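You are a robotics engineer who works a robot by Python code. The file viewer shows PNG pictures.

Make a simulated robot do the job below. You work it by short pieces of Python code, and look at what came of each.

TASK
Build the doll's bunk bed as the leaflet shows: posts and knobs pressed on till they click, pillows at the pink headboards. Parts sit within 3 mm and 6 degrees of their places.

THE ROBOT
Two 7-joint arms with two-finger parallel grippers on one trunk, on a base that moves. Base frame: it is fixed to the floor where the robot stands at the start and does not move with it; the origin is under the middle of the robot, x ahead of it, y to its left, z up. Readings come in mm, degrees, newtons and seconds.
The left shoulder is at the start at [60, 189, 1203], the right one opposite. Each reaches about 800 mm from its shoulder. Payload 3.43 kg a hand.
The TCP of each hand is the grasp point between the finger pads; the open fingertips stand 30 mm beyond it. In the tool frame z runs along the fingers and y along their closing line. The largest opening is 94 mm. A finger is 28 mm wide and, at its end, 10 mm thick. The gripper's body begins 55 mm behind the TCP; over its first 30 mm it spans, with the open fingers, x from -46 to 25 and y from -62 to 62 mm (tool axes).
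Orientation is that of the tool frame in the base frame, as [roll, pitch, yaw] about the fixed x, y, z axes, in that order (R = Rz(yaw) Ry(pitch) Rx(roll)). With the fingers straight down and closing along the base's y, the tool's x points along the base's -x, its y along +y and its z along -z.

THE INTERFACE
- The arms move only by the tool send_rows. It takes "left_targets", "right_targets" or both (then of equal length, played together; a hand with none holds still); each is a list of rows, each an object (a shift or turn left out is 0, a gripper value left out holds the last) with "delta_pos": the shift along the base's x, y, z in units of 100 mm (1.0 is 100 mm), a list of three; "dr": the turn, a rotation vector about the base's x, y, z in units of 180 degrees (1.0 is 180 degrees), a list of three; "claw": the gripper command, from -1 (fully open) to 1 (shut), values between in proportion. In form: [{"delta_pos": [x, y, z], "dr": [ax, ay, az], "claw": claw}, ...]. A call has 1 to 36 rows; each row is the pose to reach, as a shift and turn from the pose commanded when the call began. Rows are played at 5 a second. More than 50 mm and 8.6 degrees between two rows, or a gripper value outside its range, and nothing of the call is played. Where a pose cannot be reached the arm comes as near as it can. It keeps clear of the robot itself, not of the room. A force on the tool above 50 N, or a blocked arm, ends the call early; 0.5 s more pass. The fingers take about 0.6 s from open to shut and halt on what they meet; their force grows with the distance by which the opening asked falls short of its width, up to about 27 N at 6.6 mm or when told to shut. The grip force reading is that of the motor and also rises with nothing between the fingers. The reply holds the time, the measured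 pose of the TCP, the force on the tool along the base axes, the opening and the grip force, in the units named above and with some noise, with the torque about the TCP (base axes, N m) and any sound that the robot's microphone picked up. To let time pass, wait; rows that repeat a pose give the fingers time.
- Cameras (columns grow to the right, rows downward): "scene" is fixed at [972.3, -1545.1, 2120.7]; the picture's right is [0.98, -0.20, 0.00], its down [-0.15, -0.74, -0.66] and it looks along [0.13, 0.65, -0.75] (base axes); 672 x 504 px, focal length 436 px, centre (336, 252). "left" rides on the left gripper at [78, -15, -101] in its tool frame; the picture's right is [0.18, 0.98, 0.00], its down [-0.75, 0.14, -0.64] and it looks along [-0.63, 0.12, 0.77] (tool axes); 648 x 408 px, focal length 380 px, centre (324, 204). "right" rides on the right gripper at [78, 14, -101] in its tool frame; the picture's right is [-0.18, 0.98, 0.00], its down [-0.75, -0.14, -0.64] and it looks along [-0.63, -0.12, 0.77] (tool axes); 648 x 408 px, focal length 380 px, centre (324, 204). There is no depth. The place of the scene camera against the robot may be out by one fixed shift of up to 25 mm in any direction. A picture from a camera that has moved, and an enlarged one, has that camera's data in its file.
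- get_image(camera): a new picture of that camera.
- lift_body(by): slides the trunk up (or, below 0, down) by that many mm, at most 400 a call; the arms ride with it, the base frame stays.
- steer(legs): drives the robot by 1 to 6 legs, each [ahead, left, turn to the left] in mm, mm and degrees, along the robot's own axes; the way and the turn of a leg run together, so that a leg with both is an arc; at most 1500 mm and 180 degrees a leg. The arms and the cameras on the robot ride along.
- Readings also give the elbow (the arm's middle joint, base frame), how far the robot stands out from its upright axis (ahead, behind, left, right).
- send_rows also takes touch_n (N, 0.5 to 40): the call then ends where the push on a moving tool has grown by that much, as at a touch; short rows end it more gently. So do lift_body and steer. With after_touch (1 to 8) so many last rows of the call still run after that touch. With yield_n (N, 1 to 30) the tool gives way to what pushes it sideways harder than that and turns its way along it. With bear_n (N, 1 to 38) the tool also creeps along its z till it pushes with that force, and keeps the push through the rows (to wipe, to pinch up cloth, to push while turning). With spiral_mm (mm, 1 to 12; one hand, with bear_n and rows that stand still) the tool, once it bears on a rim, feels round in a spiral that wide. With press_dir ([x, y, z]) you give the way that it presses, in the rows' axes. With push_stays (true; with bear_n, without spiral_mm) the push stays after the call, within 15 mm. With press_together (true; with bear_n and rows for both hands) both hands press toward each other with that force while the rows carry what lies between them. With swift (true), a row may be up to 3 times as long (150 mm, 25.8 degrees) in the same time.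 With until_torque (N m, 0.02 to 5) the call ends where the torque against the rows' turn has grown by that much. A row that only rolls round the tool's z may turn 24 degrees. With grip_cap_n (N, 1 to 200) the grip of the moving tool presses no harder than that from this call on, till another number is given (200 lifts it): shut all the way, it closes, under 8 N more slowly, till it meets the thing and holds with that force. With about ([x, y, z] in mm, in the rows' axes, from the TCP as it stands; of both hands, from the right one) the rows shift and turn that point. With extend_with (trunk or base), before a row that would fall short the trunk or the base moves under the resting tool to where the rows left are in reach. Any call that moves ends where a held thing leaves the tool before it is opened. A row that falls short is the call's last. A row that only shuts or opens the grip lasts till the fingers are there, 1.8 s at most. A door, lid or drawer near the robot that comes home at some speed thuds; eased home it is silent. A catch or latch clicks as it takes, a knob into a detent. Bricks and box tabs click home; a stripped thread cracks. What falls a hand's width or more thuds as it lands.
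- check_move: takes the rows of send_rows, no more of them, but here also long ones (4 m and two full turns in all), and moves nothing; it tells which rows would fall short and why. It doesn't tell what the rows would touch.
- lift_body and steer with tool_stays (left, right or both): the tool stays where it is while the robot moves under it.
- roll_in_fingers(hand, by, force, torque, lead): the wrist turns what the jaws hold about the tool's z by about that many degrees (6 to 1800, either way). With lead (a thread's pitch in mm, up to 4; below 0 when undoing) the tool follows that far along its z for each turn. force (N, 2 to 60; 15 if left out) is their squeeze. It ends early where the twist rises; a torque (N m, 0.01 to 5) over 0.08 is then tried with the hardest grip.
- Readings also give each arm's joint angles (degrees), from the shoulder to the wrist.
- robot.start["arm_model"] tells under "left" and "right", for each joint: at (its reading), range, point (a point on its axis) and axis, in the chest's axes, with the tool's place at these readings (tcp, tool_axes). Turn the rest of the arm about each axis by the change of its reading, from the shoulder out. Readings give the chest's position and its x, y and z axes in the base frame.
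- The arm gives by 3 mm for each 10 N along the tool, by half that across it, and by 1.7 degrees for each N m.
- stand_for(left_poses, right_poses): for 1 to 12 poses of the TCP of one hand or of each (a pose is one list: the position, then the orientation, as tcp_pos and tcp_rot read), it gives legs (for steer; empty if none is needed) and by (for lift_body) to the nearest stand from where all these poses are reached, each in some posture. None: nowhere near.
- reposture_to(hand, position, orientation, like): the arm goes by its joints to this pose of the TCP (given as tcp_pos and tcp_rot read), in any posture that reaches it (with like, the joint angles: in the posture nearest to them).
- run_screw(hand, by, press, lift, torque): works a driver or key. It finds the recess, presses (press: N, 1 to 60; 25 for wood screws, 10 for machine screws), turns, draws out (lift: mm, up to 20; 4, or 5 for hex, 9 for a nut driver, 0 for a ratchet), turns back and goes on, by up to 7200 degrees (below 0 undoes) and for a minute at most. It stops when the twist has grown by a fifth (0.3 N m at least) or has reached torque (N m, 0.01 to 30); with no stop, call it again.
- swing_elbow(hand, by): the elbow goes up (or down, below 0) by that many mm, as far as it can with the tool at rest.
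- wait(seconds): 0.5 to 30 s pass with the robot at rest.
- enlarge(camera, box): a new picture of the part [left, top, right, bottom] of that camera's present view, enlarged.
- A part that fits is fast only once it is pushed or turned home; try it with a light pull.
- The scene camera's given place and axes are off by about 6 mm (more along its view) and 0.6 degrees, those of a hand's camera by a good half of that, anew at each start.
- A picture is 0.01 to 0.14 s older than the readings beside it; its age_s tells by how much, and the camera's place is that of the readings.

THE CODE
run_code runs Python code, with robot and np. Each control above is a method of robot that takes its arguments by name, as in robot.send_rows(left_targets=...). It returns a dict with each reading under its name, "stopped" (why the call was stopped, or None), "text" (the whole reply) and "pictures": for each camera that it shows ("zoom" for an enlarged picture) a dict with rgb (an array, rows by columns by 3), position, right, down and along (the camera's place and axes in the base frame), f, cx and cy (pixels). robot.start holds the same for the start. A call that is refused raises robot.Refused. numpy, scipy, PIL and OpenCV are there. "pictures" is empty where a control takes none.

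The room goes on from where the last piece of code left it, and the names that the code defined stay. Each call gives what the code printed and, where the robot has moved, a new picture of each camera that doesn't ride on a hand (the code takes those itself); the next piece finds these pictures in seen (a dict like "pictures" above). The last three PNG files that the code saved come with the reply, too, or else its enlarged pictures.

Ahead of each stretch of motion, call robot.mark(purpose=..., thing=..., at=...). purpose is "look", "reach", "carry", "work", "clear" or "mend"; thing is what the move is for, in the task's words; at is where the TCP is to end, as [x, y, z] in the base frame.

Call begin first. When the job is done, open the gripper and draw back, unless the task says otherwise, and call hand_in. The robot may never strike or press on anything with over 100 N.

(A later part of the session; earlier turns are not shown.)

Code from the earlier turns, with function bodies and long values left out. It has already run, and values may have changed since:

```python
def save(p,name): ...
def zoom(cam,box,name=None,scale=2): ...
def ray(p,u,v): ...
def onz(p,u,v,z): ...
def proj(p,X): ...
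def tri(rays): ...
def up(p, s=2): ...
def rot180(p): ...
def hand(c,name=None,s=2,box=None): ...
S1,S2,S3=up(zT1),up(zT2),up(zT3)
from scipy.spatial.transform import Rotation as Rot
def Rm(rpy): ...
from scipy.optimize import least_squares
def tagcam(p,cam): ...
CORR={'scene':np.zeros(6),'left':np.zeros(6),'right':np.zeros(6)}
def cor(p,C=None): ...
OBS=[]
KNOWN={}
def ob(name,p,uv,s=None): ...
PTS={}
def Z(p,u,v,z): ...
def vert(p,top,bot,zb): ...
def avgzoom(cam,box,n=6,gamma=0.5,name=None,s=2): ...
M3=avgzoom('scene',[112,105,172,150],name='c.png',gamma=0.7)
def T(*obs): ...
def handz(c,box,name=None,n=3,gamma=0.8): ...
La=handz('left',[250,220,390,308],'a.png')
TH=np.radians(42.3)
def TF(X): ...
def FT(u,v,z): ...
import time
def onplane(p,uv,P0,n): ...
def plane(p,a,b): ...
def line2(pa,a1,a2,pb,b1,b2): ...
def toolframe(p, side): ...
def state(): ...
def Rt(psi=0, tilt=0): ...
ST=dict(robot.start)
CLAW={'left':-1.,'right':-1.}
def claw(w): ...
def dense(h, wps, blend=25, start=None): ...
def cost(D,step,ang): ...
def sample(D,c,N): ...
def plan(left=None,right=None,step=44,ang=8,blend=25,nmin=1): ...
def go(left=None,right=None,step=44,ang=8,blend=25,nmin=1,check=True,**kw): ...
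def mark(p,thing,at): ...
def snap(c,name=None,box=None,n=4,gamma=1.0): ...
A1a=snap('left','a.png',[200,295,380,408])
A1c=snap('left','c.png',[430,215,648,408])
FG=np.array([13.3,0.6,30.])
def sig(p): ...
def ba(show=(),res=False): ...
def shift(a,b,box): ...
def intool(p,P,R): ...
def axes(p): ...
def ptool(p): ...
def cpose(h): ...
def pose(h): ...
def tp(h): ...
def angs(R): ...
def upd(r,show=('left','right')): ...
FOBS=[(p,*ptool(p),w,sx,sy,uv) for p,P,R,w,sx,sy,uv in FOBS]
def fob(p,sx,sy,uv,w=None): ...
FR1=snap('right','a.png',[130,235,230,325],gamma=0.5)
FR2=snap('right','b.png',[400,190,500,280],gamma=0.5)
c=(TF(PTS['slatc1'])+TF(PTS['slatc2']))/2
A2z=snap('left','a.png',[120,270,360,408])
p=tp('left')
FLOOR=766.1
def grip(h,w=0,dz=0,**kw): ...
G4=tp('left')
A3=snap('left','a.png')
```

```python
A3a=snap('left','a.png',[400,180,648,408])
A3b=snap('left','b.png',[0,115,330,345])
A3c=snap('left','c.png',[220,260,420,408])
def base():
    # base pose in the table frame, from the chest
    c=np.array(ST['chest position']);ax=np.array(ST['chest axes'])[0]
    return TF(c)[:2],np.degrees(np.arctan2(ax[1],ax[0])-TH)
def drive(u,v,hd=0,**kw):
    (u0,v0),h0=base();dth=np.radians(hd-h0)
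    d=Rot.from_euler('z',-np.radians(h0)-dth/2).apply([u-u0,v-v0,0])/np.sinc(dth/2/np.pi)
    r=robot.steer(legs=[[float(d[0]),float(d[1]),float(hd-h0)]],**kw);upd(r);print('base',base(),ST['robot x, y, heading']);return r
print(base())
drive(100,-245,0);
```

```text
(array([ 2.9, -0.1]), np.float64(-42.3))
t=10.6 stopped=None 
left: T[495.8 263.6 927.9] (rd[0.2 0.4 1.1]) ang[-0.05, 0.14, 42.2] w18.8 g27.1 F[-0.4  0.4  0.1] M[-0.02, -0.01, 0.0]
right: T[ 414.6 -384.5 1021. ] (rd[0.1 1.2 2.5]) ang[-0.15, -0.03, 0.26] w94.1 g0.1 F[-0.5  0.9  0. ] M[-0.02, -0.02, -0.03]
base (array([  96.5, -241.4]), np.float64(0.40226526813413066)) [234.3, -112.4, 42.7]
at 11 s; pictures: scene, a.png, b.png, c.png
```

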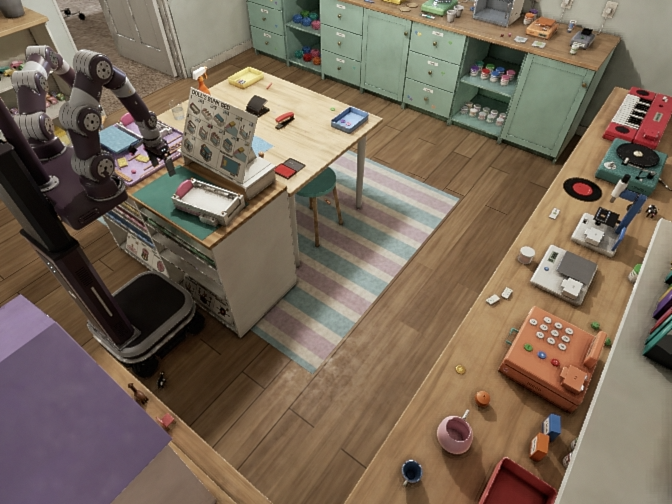

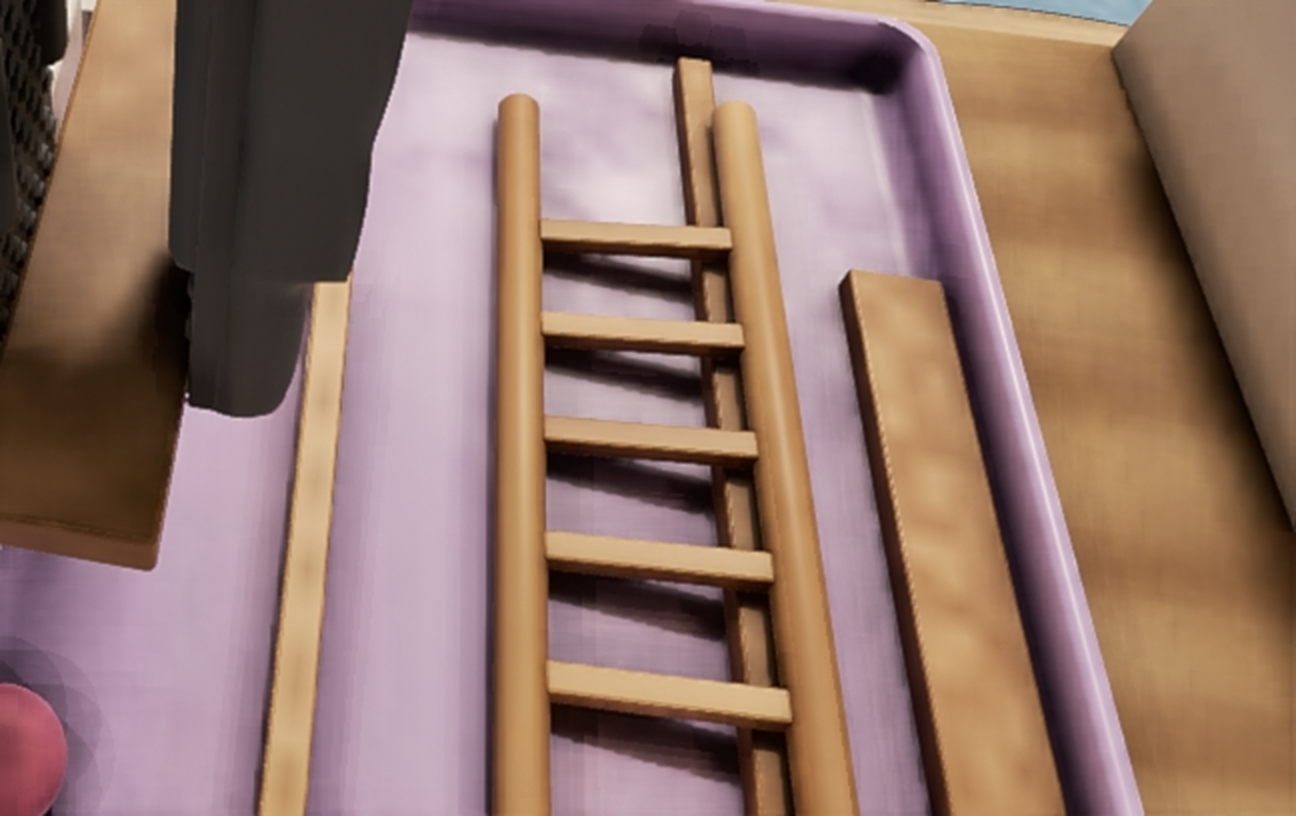

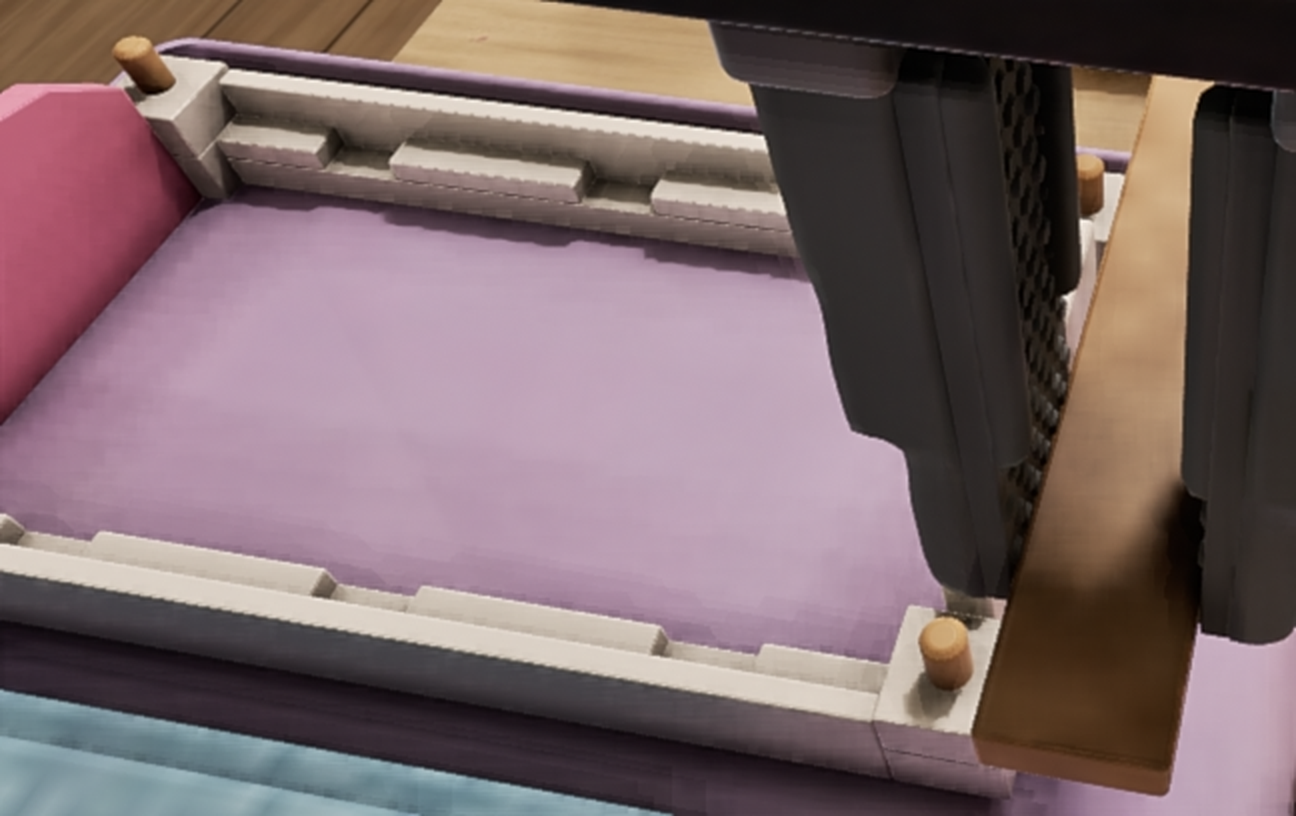

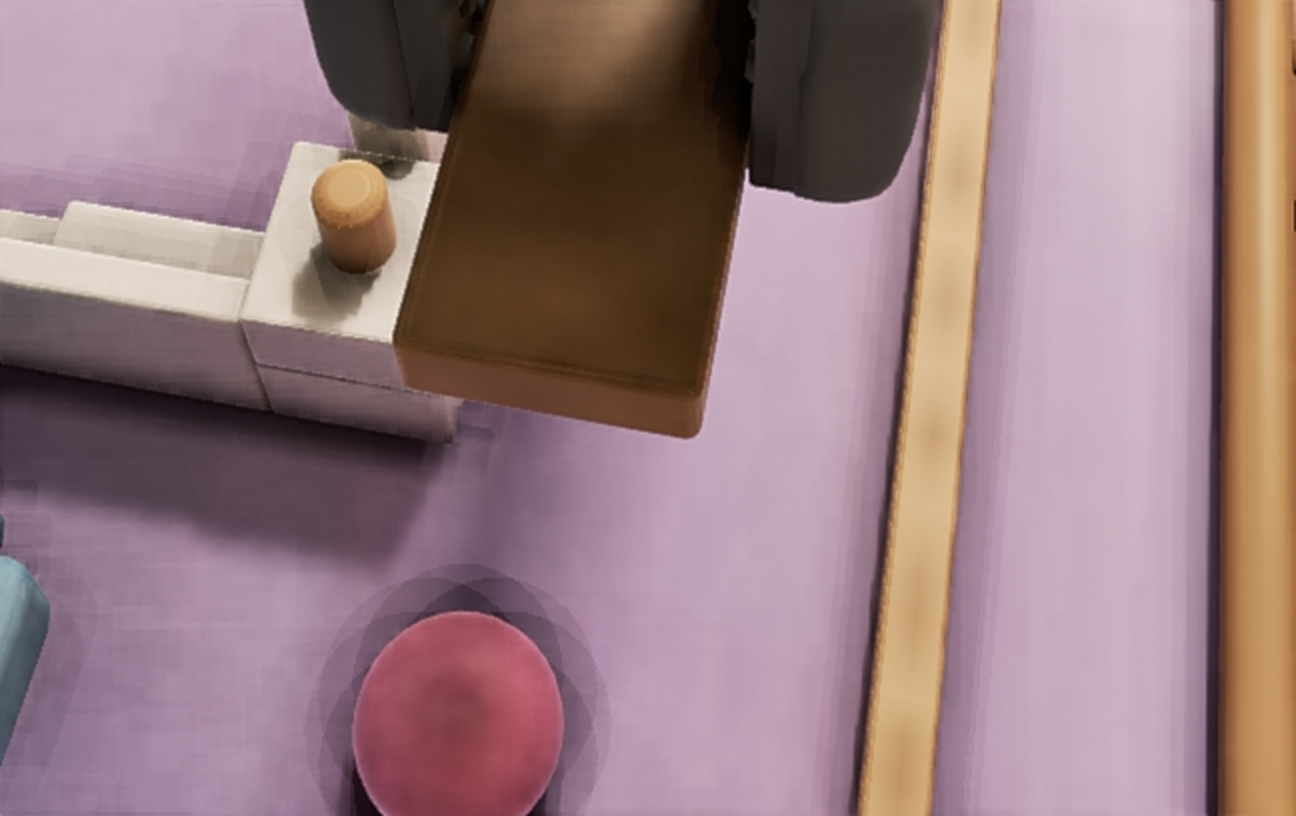

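```python
B1=snap('right','a.png')
B2=snap('left','b.png')
W6=snap('scene','c.png',[80,250,280,400],gamma=0.7)
```

```text
at 11 s; pictures: a.png, b.png, c.png
```

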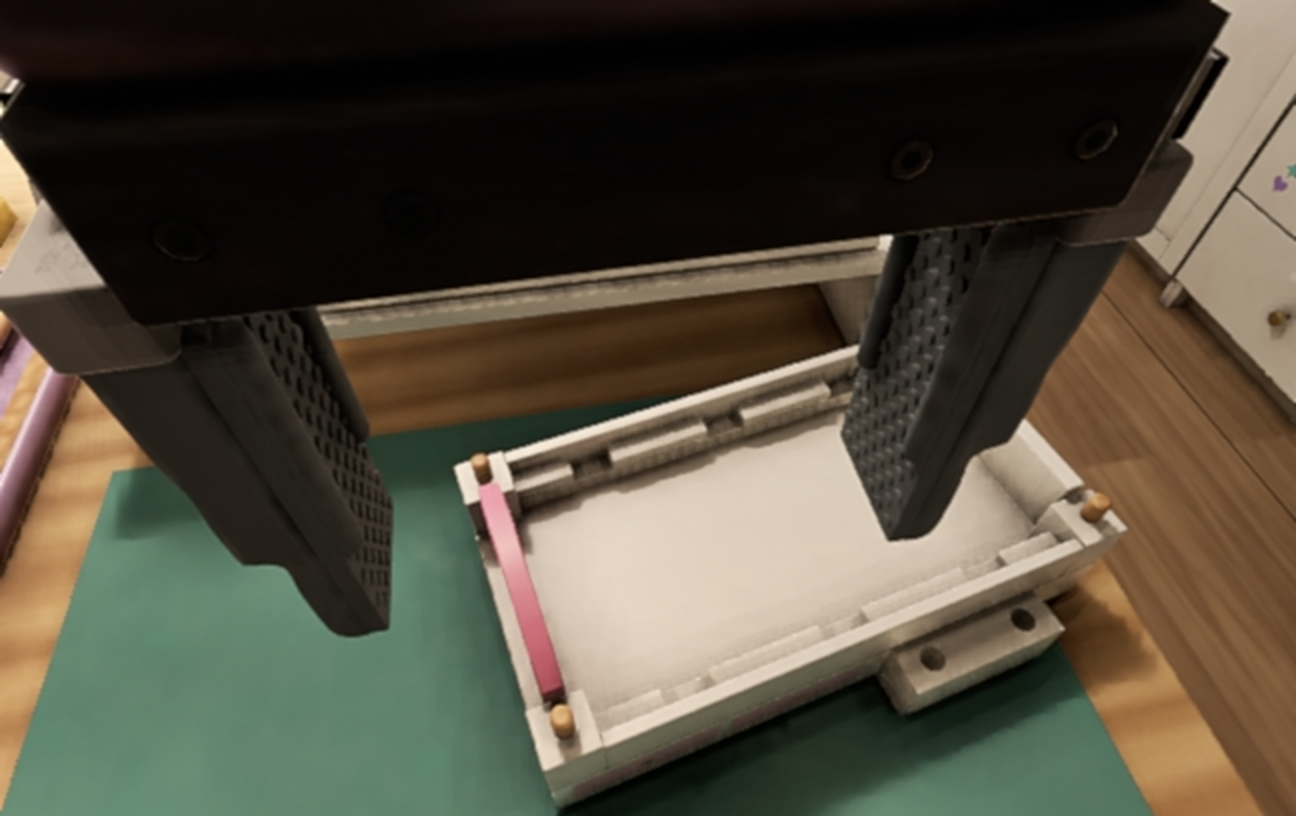

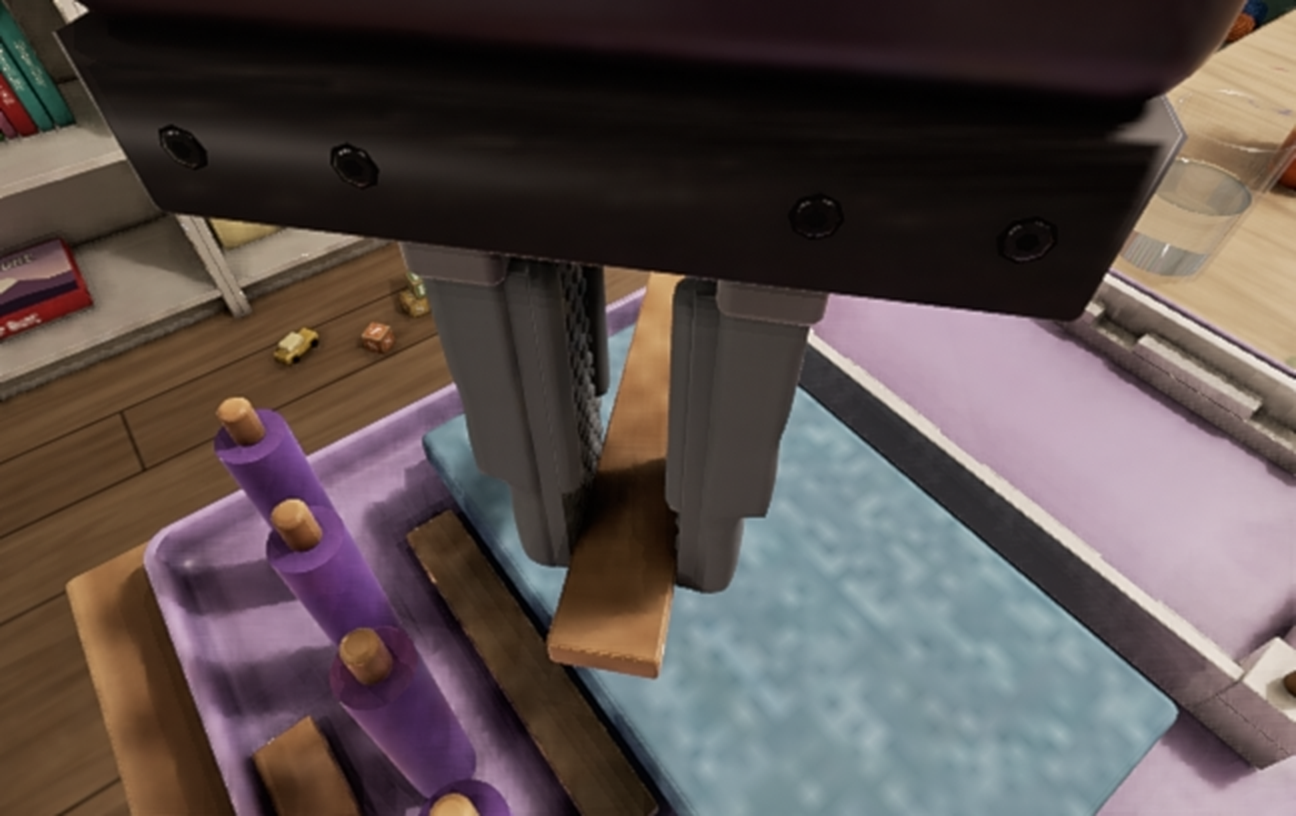

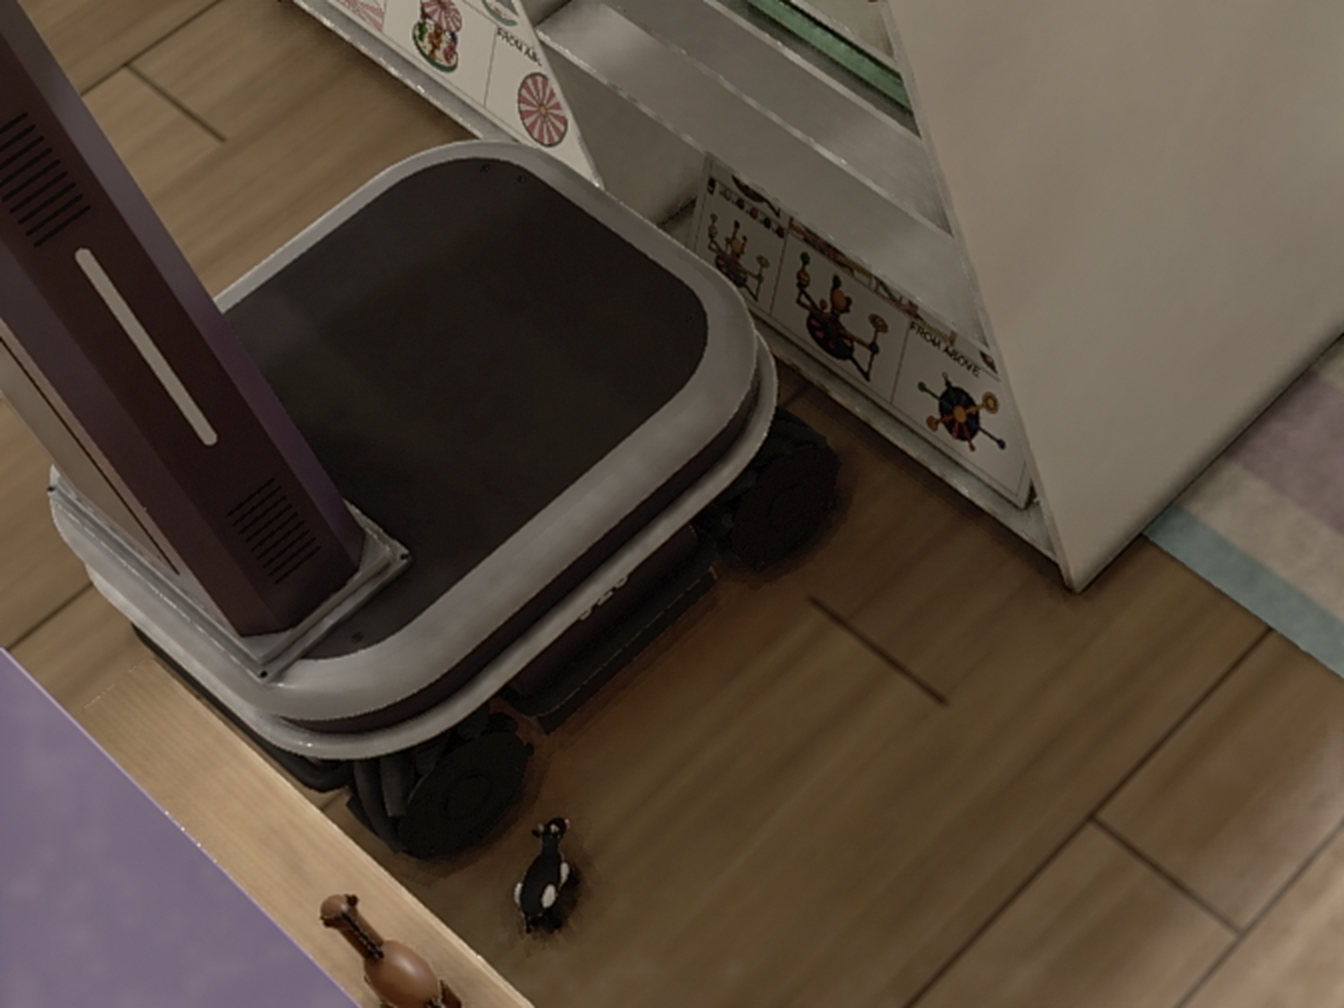

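```python
B1a=snap('right','a.png',[215,175,435,300])
B1b=snap('right','b.png',[250,290,430,408])
B1c=snap('right','c.png',[415,230,580,365])
```

```text
at 11 s; pictures: a.png, b.png, c.png
```

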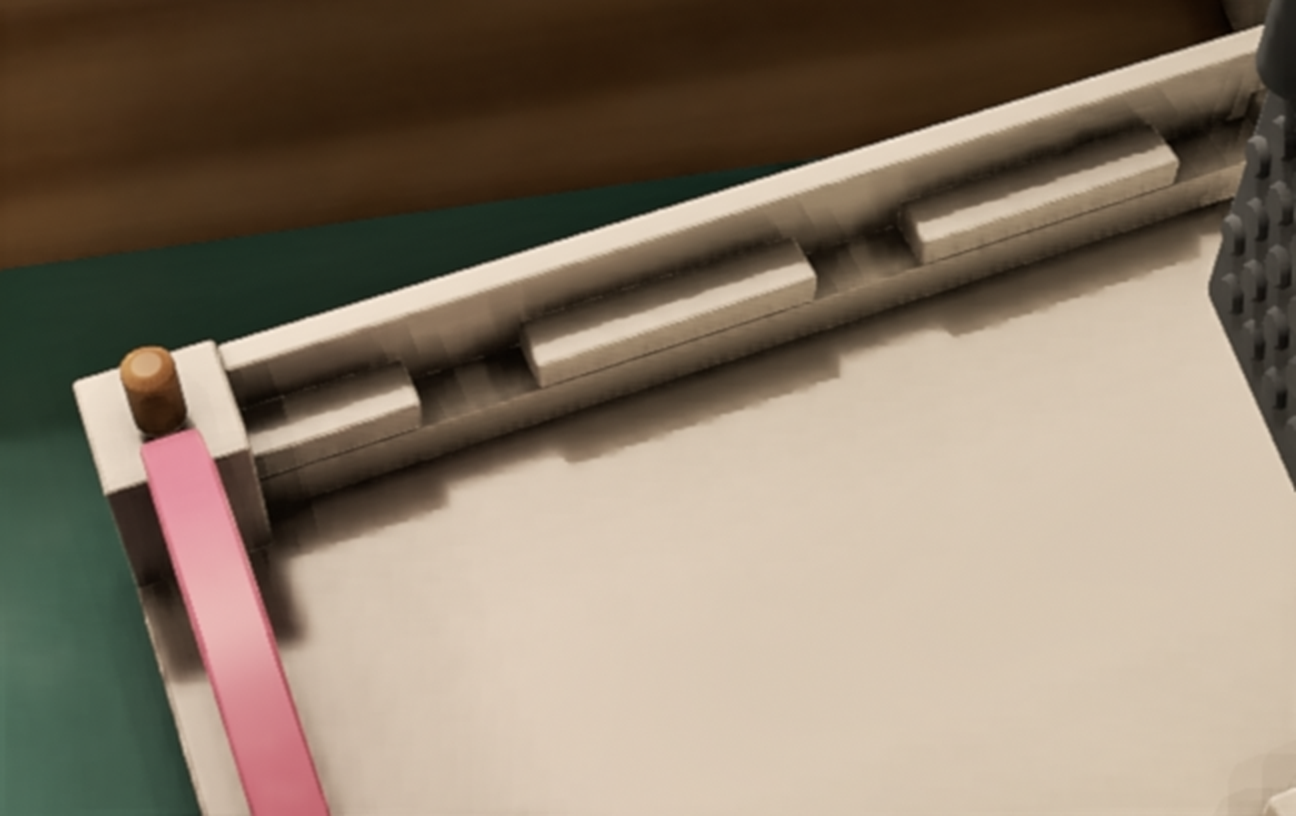

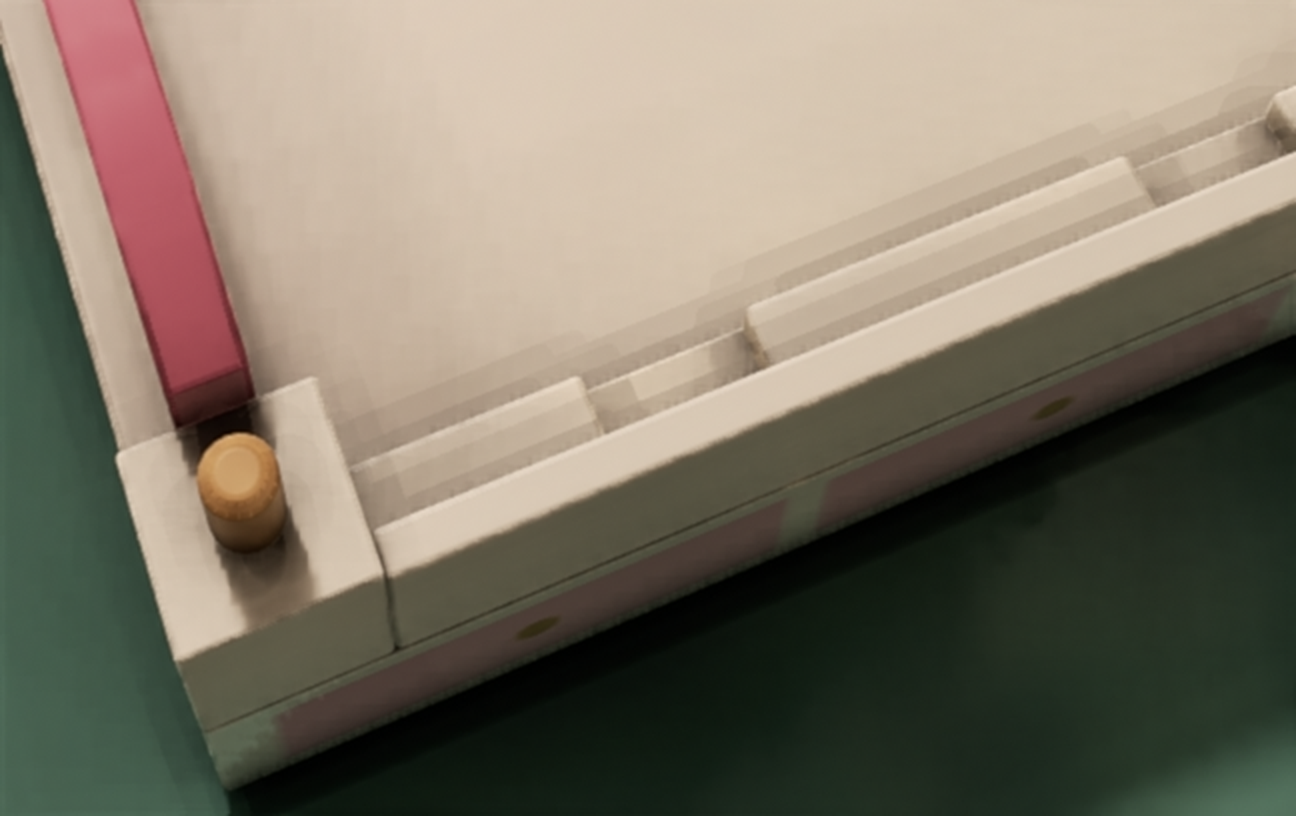

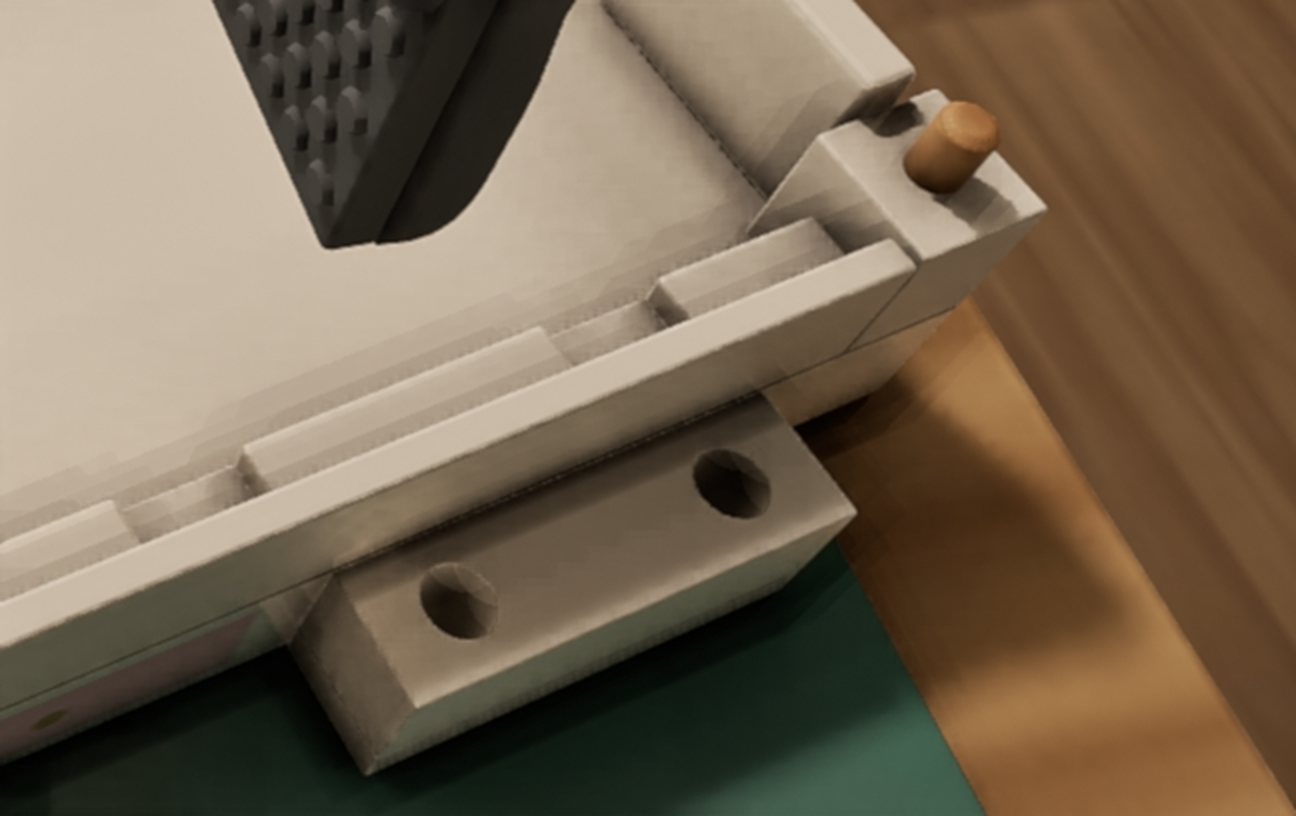

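```python
SBa=snap('scene','a.png',[168,172,216,208])
SBb=snap('scene','b.png',[198,190,246,229])
B2a=snap('left','c.png',[60,185,300,408])
```

```text
at 11 s; pictures: a.png, b.png, c.png
```

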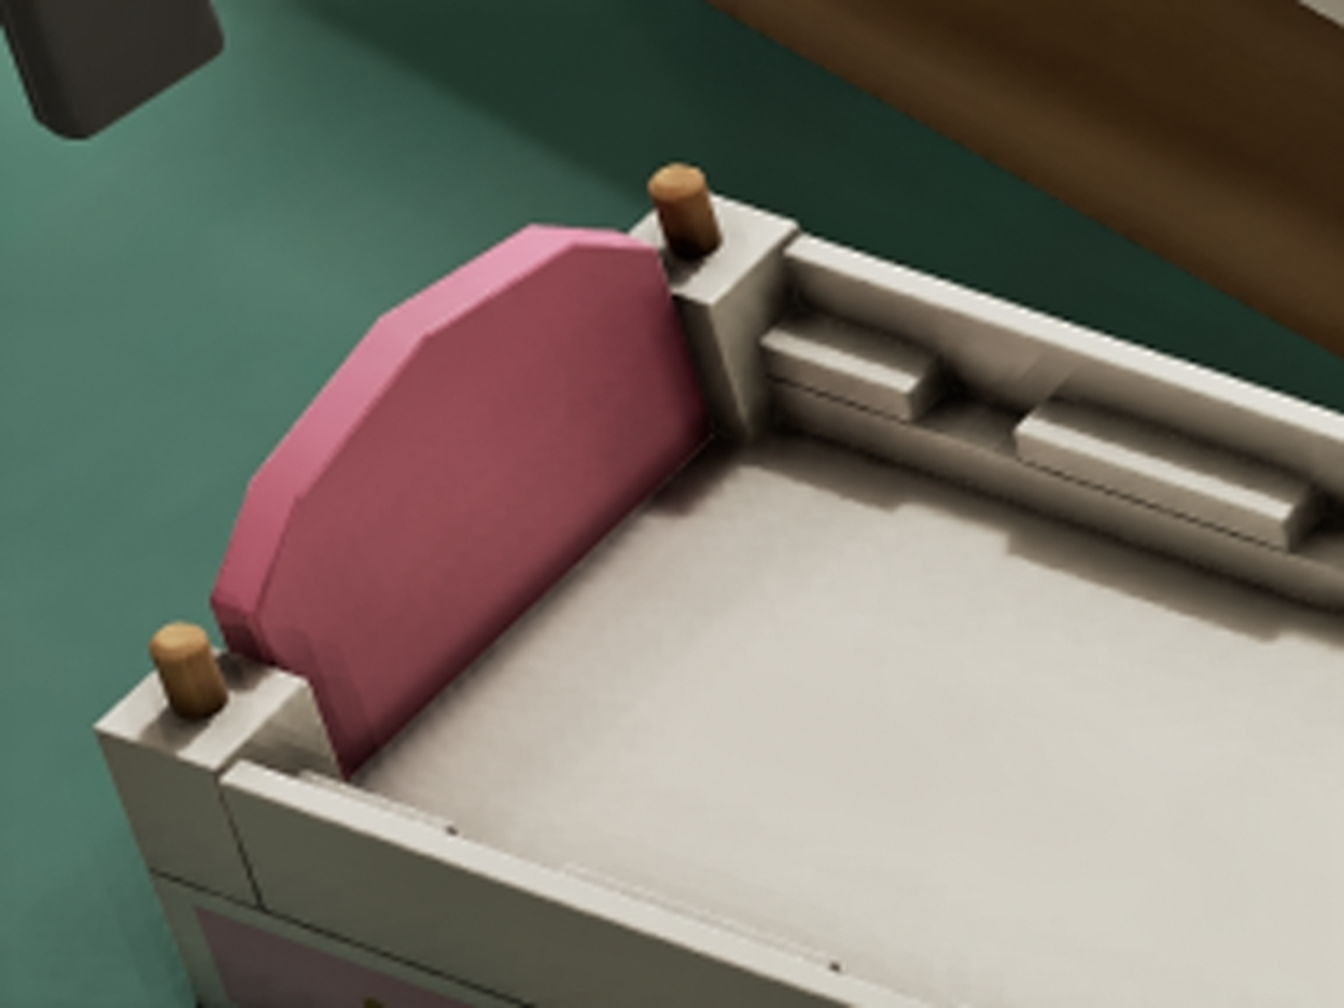

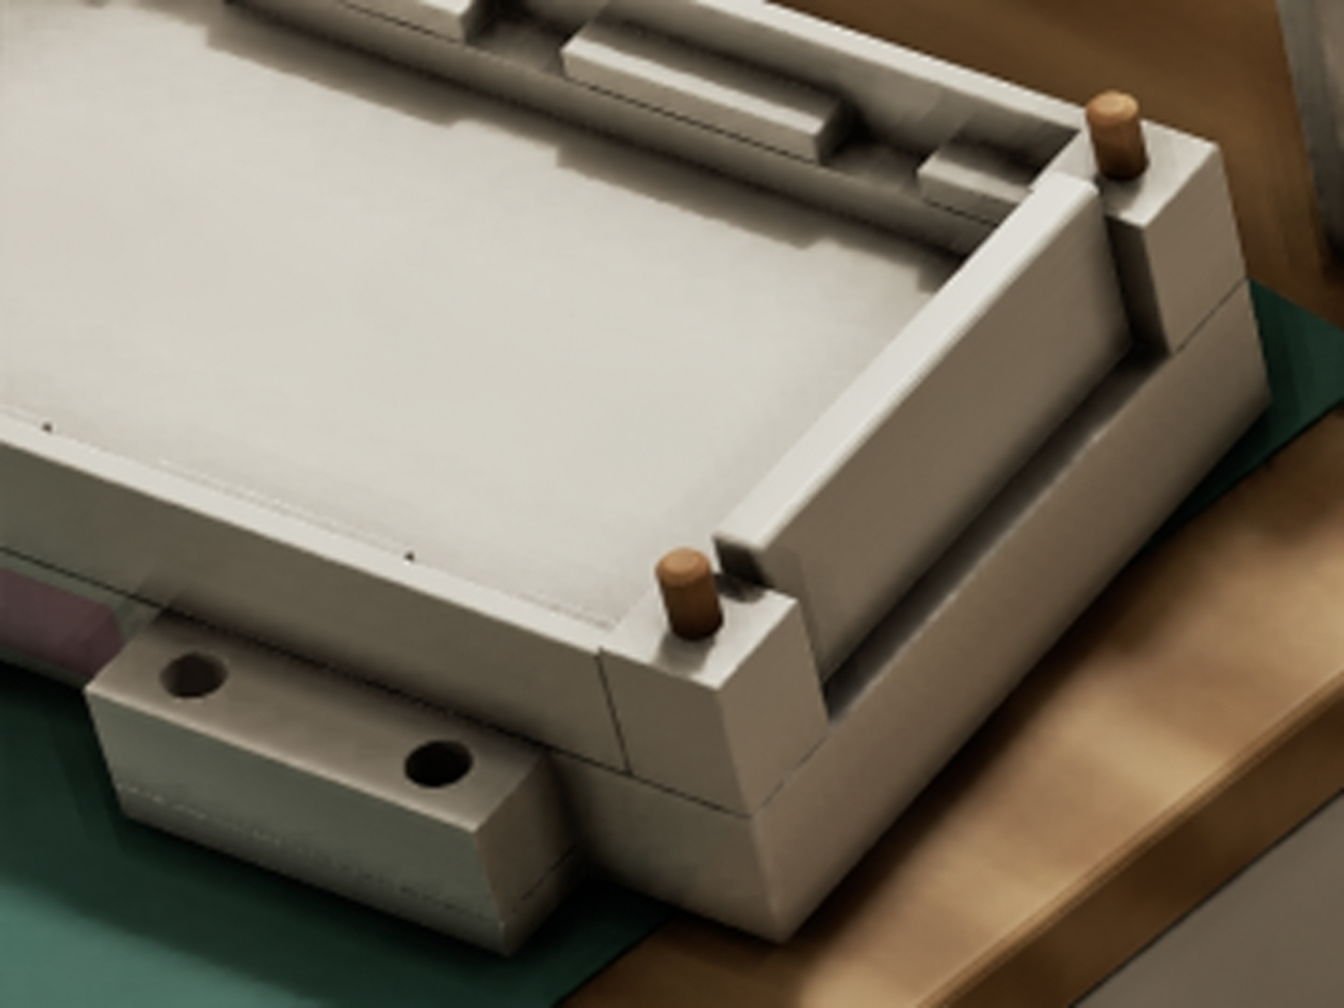

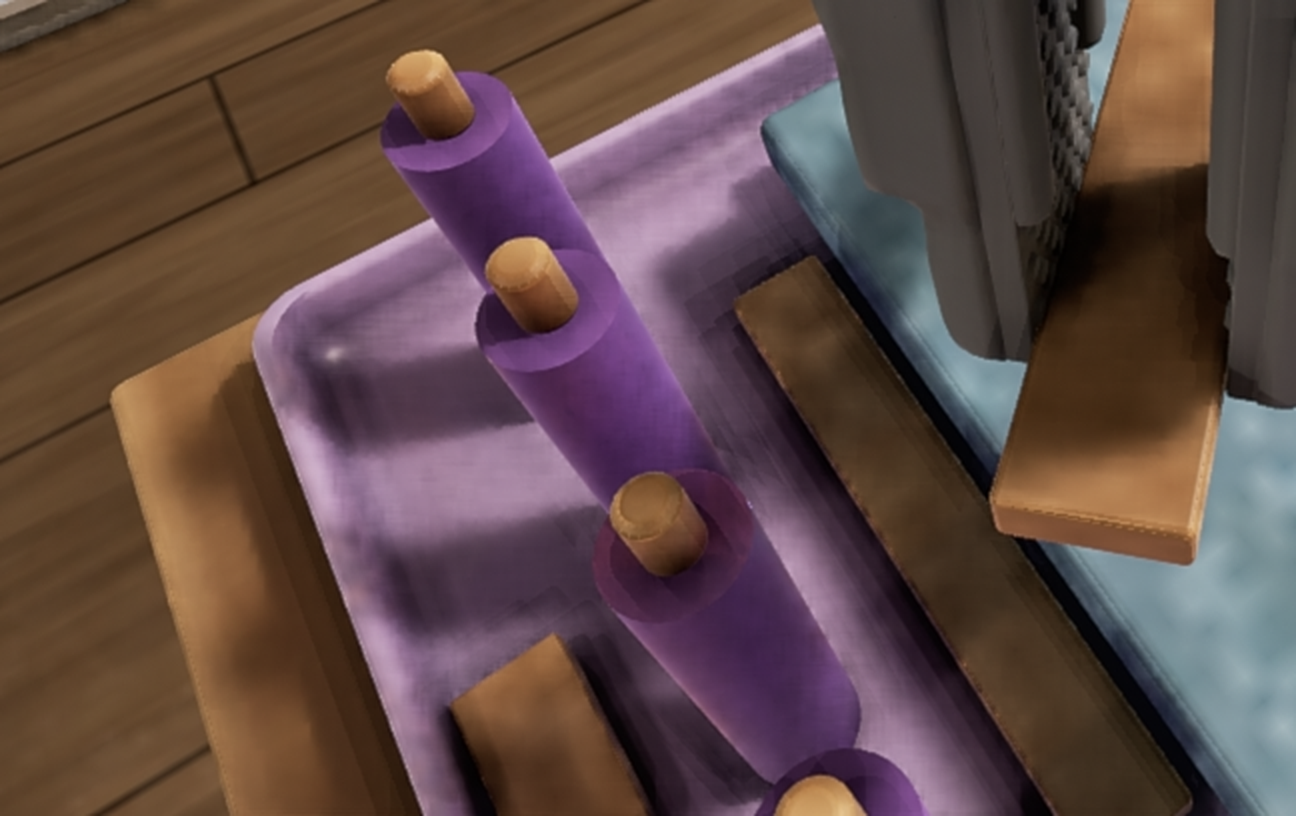

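```python
M={'bFH':[(SBa,(678,181)),(B1a,(147,364))],'bNH':[(SBa,(180,639)),(B1b,(236,470))],'bNF':[(SBb,(683,565)),(B1c,(970,123))],
'cNH':[(SBa,(94,727)),(B1b,(180,662))],'cNHi':[(SBa,(305,681)),(B1b,(315,377))],'cFHi':[(SBa,(709,303)),(B1a,(247,450))],'cFHo':[(SBa,(800,223)),(B1a,(213,340))],
'cNF':[(SBb,(719,690)),(B1c,(1047,209))],'cNF2':[(SBb,(796,598)),(B1c,(937,89))],
'h1':[(SBb,(192,675)),(B1c,(459,601))],'h2':[(SBb,(438,763)),(B1c,(731,484))],'st1':[(SBb,(84,690)),(B1c,(415,708))],'st2':[(SBb,(475,832)),(B1c,(857,511))],'st1b':[(SBb,(127,815)),(B1c,(368,775))],
'n1a':[(SBa,(908,392)),(B1a,(420,402))],'n1b':[(SBa,(1015,434)),(B1a,(536,362))],'n2a':[(SBa,(1281,520)),(B1a,(816,277))],'n2b':[(SBb,(562,52)),(B1a,(921,240))],'n3a':[(SBb,(812,136)),(B1a,(1178,161))],
'n1a_':[(SBa,(912,420)),(B1a,(423,427))],
'post1':[(S1,(60,158)),(B2a,(415,70))],'post2':[(S1,(174,226)),(B2a,(519,262))],'post3':[(S1,(290,296)),(B2a,(646,503))],
's1a':[(S1,(180,668)),(B2a,(450,705))],'s1b':[(S1,(248,631)),(B2a,(556,634))],'pegFH':[(M3,(583,142)),(A3b,(131,47))],
's6a':[(A1c,(1037,399)),(A3a,(851,270))],'s6b':[(A1c,(1186,420)),(A3a,(940,281))]}
for n,l in M.items():
    for p,uv in l: ob(n,p,uv)
ob('pegNF',A3c,(350,186));ob('blkFF1',A3b,(1123,176))
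OBS.pop()
ba(list(M)+['pegNF','slatc1','slatc2','s5'],True)
```

```text
{'scene': [17.65, 12.05, 11.45, 0.24, -0.66, -0.35], 'left': [2.0, 1.09, -3.71, 0.23, -0.15, 0.29], 'right': [1.43, 0.41, -0.02, 0.03, 0.14, 0.23]} [13.61, 0.65, 30.04] rms 0.79
bFH [ 556.1 -333.5  833.1] [[-0.0, 0.1], [-0.0, -0.1]]
bNH [ 433.  -358.1  833.2] [[-0.1, 0.1], [0.0, -0.1]]
bNF [ 483.6 -608.9  832.1] [[0.1, -0.2], [0.0, 0.2]]
cNH [ 418.4 -349.4  820.5] [[-0.2, 0.2], [0.0, -0.2]]
cNHi [ 445.9 -367.4  820.4] [[0.1, -0.1], [-0.0, 0.1]]
cFHi [ 546.5 -346.8  819.8] [[-0.5, 1.0], [-0.1, -0.9]]
cFHo [ 569.6 -342.8  819.7] [[-0.3, 0.6], [-0.1, -0.5]]
cNF [ 474.4 -623.   818.5] [[-0.2, 0.2], [-0.0, -0.2]]
cNF2 [ 497.  -617.8  819.3] [[-0.1, 0.1], [-0.0, -0.1]]
h1 [ 442.1 -522.   789.8] [[0.4, -0.5], [0.0, 0.5]]
h2 [ 452.1 -571.   789.4] [[0.1, -0.1], [0.0, 0.1]]
st1 [ 428.9 -509.6  789.2] [[0.0, -0.0], [-0.0, 0.0]]
st2 [ 444.7 -588.   789.1] [[0.1, -0.2], [0.0, 0.2]]
st1b [ 428.7 -510.3  760.2] [[-0.1, 0.1], [0.0, -0.1]]
n1a [ 559.9 -375.6  806.7] [[-0.1, 0.3], [-0.0, -0.3]]
n1b [ 564.6 -396.5  806. ] [[0.5, -1.1], [0.2, 1.0]]
n2a [ 574.5 -448.8  806.4] [[-0.1, 0.2], [-0.0, -0.1]]
n2b [ 579.5 -469.7  805.6] [[0.3, -0.8], [0.1, 0.7]]
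n3a [ 589.4 -522.1  806.1] [[0.1, -0.3], [0.1, 0.3]]
n1a_ [ 558.9 -375.6  801.1] [[-0.4, 0.9], [-0.1, -0.8]]
post1 [437.5 380.  865.2] [[1.4, 0.5], [-0.5, -0.3]]
post2 [437.6 335.8 865. ] [[0.8, 0.1], [-0.3, -0.1]]
post3 [437.4 292.3 864.2] [[-0.7, 0.0], [0.3, 0.0]]
s1a [390.1 328.9 776.7] [[-2.1, -0.1], [0.8, 0.2]]
s1b [408.9 330.2 775.3] [[0.2, 0.0], [-0.1, -0.0]]
pegFH [791.2 400.6 806.7] [[0.1, -1.7], [0.2, 0.9]]
s6a [743.7 -41.  778.4] [[-0.8, 1.0], [1.3, -1.6]]
s6b [742.7 -58.5 780.2] [[-0.8, 1.1], [1.2, -1.8]]
pegNF [662.6 141.2 808.2] [[-0.8, -1.7], [-1.3, -0.2], [-4.8, -0.1], [1.0, -0.2], [2.3, 2.5]]
slatc1 [674.1 116.4 772.9] [[-1.1, 0.2], [-0.2, -0.1], [-2.0, -0.4], [1.5, 0.2]]
slatc2 [674.2  96.8 772.1] [[0.5, 0.9], [1.3, -1.5], [-1.9, 0.2], [0.5, -0.1]]
s5 [456.7 -43.2 771.5] [[-0.2, 0.2], [-0.1, -0.2]]
fingers [[-0.1, 1.9], [-0.0, -0.7], [0.6, -0.8], [0.6, -1.3], [0.4, 1.9], [-1.0, -0.6], [-0.3, -0.8], [0.3, 5.2], [-0.1, -0.6], [0.4, -0.7]]
at 11 s; pictures: none, as the robot has not moved
```

```python
for n,l in {'blkNF0':[(A1a,(121,527)),(A2z,(203,195)),(A3c,(295,142))],'blkNF2':[(A2z,(425,675)),(S3,(527,433))],'blkNF3':[(A2z,(6,598)),(A3c,(241,320)),(S3,(466,403)),(La,(437,18))],
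 'blkNFb':[(A2z,(543,812)),(A3c,(453,442)),(S3,(565,537)),(La,(628,92))],'ribfar':[(A1c,(755,42)),(A3a,(694,59))],'mattFR':[(A3,(415,730)),(La,(520,226)),(B2,(1172,708))]}.items():
    for p,uv in l: ob(n,p,uv)
OBS=[o for o in OBS if o[0]!='mattFR']
ob('knobA',A3c,(458,720))
del FOBS[7]
PO={}   # per-pose offsets
K1={'scene':0.,'left':0.,'right':0.}
def key(p): return None if p['cam']=='scene' else (p['cam'],)+tuple(np.round(p['position'],1))
def cor(p,C=None,po=None):
    c=(CORR if C is None else C)[p['cam']];A=axes(p)
    o=(PO if po is None else po).get(key(p),np.zeros(6))
    q=dict(p); q['position']=np.array(p['position'])+A@c[:3]+o[:3]
    B=Rot.from_rotvec(np.radians(o[3:])).as_matrix()@A@Rot.from_rotvec(np.radians(c[3:6])).as_matrix()
    q['right'],q['down'],q['along']=B.T; q['k1']=c[6] if len(c)>6 else 0.
    return q
def proj(p,X):
    X=np.asarray(X,float); r=X-np.array(p['position']); w=r@p['along']
    x=(r@p['right'])/w;y=(r@p['down'])/w;k=1+p.get('k1',0)*(x*x+y*y)
    return np.stack([p['cx']+p['f']*x*k,p['cy']+p['f']*y*k],-1)
def ray(p,u,v):
    xd,yd=(u-p['cx'])/p['f'],(v-p['cy'])/p['f'];x,y=xd,yd
    for _ in range(6): k=1+p.get('k1',0)*(x*x+y*y);x,y=xd/k,yd/k
    d=np.array(p['along'])+np.array(p['right'])*x+np.array(p['down'])*y
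    return np.array(p['position'],float), d/np.linalg.norm(d)
for k in CORR: CORR[k]=np.r_[CORR[k][:6],0]
def sig(p): return max(1.5,p['f']*(0.00018 if p['cam']=='scene' else 0.0007))
ZK={'slatc1':FLOOR+6.6,'slatc2':FLOOR+6.6,'slatc4':FLOOR+6.6,'slatF1':FLOOR+6.6,'slatF2':FLOOR+6.6,'s5':FLOOR+6.6,'s6a':FLOOR+6.6,'s6b':FLOOR+6.6,'s1a':FLOOR+6.6,'s1b':FLOOR+6.6}
import scipy.sparse as sp
def ba(show=(),res=False,k1=0.02):
    names=sorted({o[0] for o in OBS})
    names=[n for n in names if n in KNOWN or sum(o[0]==n for o in OBS)>1]
    idx={n:i for i,n in enumerate(names)}
    X0=[PTS[n] if n in PTS else KNOWN[n][0] if n in KNOWN else tri([ray(cor(o[1]),*o[2]) for o in OBS if o[0]==n])[0] for n in names]
    obs=[o for o in OBS if o[0] in idx]
    pics={id(o[1]):o[1] for o in obs}
    keys=sorted({key(p) for p in pics.values()}-{None});nk=len(keys)
    groups={k:[o for o in obs if id(o[1])==k] for k in pics}
    G={k:(np.array([idx[o[0]] for o in g]),np.array([o[2] for o in g])) for k,g in groups.items()}
    def f(x):
        C={'scene':x[:7],'left':x[7:14],'right':x[14:21]};g=x[21:24];O=x[24:24+6*nk].reshape(-1,6);X=x[24+6*nk:].reshape(-1,3)
        po=dict(zip(keys,O))
        r=[((proj(cor(p,C,po),X[G[k][0]])-G[k][1])/sig(p)).ravel() for k,p in pics.items()]
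        r+=[(proj(cor(p,C,{}),P+R@np.array([sx*g[0],sy*(w/2+g[1]),g[2]]))-uv)/(sig(p)*1.8) for p,P,R,w,sx,sy,uv in FOBS]
        r+=[(X[idx[n]]-KNOWN[n][0])/KNOWN[n][1] for n in names if n in KNOWN]
        r+=[np.array([(X[idx[n]][2]-z)/0.7 for n,z in ZK.items() if n in idx])]
        r+=[x[:3]/14,x[3:6]/0.4,x[6:7]/k1,x[7:10]/2,x[10:13]/0.25,x[13:14]/k1,x[14:17]/2,x[17:20]/0.25,x[20:21]/k1,(g-[13.5,.5,30])/[.7,.5,.3],(O/[.8,.8,.8,.08,.08,.08]).ravel()]
        return np.concatenate(r)
    s=least_squares(f,np.concatenate([CORR['scene'],CORR['left'],CORR['right'],FG,np.ravel([PO.get(k,np.zeros(6)) for k in keys]),np.ravel(X0)]),loss='soft_l1',f_scale=2,max_nfev=25,x_scale='jac')
    x=s.x;CORR.update({'scene':x[:7],'left':x[7:14],'right':x[14:21]});FG[:]=x[21:24];PO.update(zip(keys,x[24:24+6*nk].reshape(-1,6)))
    X=x[24+6*nk:].reshape(-1,3);PTS.update({n:X[i] for n,i in idx.items()})
    print({k:np.round(v,3).tolist() for k,v in CORR.items()},np.round(FG,2).tolist(),'rms',round(float(np.sqrt(np.mean(s.fun**2))),2))
    for n in (names if show=='all' else show): print(n,TF(PTS[n]),[np.round((proj(cor(o[1]),PTS[n])-o[2])/sig(o[1]),1).tolist() for o in obs if o[0]==n])
    if res:
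        print('fingers',[np.round((proj(cor(p,None,{}),P+R@np.array([sx*FG[0],sy*(w/2+FG[1]),FG[2]]))-uv)/sig(p),1).tolist() for p,P,R,w,sx,sy,uv in FOBS])
        for k in keys: print(k[0],TF(k[1:]),TF(PO[k][:3]),np.round(TF(PO[k][3:]),2).tolist())
t0=time.time();ba(['pegNF','blkNF0','blkNF1','blkNF2','blkNF3','blkNFb','knobA','slatc1','s6a','s1a','post1','bNH','bNF','bFH'],True);print(time.time()-t0)
```

```text
{'scene': [11.054, 7.409, 13.585, 0.22, -0.467, -0.551, -0.004], 'left': [1.053, 1.386, -3.888, 0.346, 0.147, 0.009, 0.0], 'right': [1.652, 0.356, -0.467, 0.079, 0.042, 0.227, 0.01]} [13.56, 0.69, 30.06] rms 0.63
pegNF [662.3 140.3 808.1] [[-0.8, -2.4], [-0.7, 0.1], [0.2, -0.1], [0.6, 0.2], [-1.0, 0.4]]
blkNF0 [673.7 151.9 794. ] [[-1.0, -0.1], [0.2, 0.0], [1.1, 0.1]]
blkNF1 [673.4 128.1 795. ] [[0.5, 1.6], [2.3, 0.7], [-0.7, -1.0]]
blkNF2 [650.2 128.1 795.1] [[0.0, -0.0], [-0.4, 0.2]]
blkNF3 [650.2 151.6 794.1] [[0.0, 0.1], [0.6, -1.2], [-1.1, -0.7], [0.5, 2.4]]
blkNFb [650.  128.1 765.9] [[-0.3, 0.0], [-0.3, -0.1], [0.5, 1.7], [0.4, -1.2]]
knobA [616.1 118.5 773.8] [[1.3, -0.8], [-1.2, -0.5], [-0.1, 1.0]]
slatc1 [674.  115.8 772.9] [[-1.7, 0.0], [-0.7, 0.5], [0.0, -1.2], [0.3, 0.7]]
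s6a [747.8 -45.9 772.5] [[0.3, 0.2], [-0.5, -0.4]]
s1a [391.  330.5 773.4] [[-1.9, 0.6], [1.2, 0.0]]
post1 [438.1 383.9 861.8] [[0.5, 0.2], [-0.3, -0.2]]
bNH [ 433.8 -357.6  833.8] [[0.0, -0.0], [-0.0, 0.0]]
bNF [ 484.8 -607.6  833.1] [[0.0, -0.0], [0.0, 0.0]]
bFH [ 556.9 -332.8  833.8] [[0.2, -0.4], [0.1, 0.3]]
fingers [[-0.5, 0.7], [-0.4, -2.0], [0.5, -0.4], [0.4, 0.6], [0.7, 1.7], [-1.1, -1.1], [-0.0, -0.5], [-0.4, 0.1], [0.8, 0.9]]
left [ 445.8  249.3 1091.5] [ 0.   0.4 -0.1] [-0.0, -0.02, -0.0]
left [ 448.2  200.3 1029.1] [0.5 0.4 0.4] [0.03, -0.04, 0.0]
left [ 561.2   86.6 1030.5] [-0.7 -1.  -0.2] [-0.05, 0.03, -0.02]
left [629.2  93.2 982.2] [-0.4  0.3 -0.1] [0.02, -0.0, 0.01]
left [629.6  91.2 905.6] [ 0.4 -0.5 -0.9] [-0.0, 0.02, -0.02]
right [ 336.5 -370.6 1121.9] [0.4 0.2 0.5] [0.01, -0.03, 0.01]
19.51603627204895
at 11 s; pictures: none, as the robot has not moved
```

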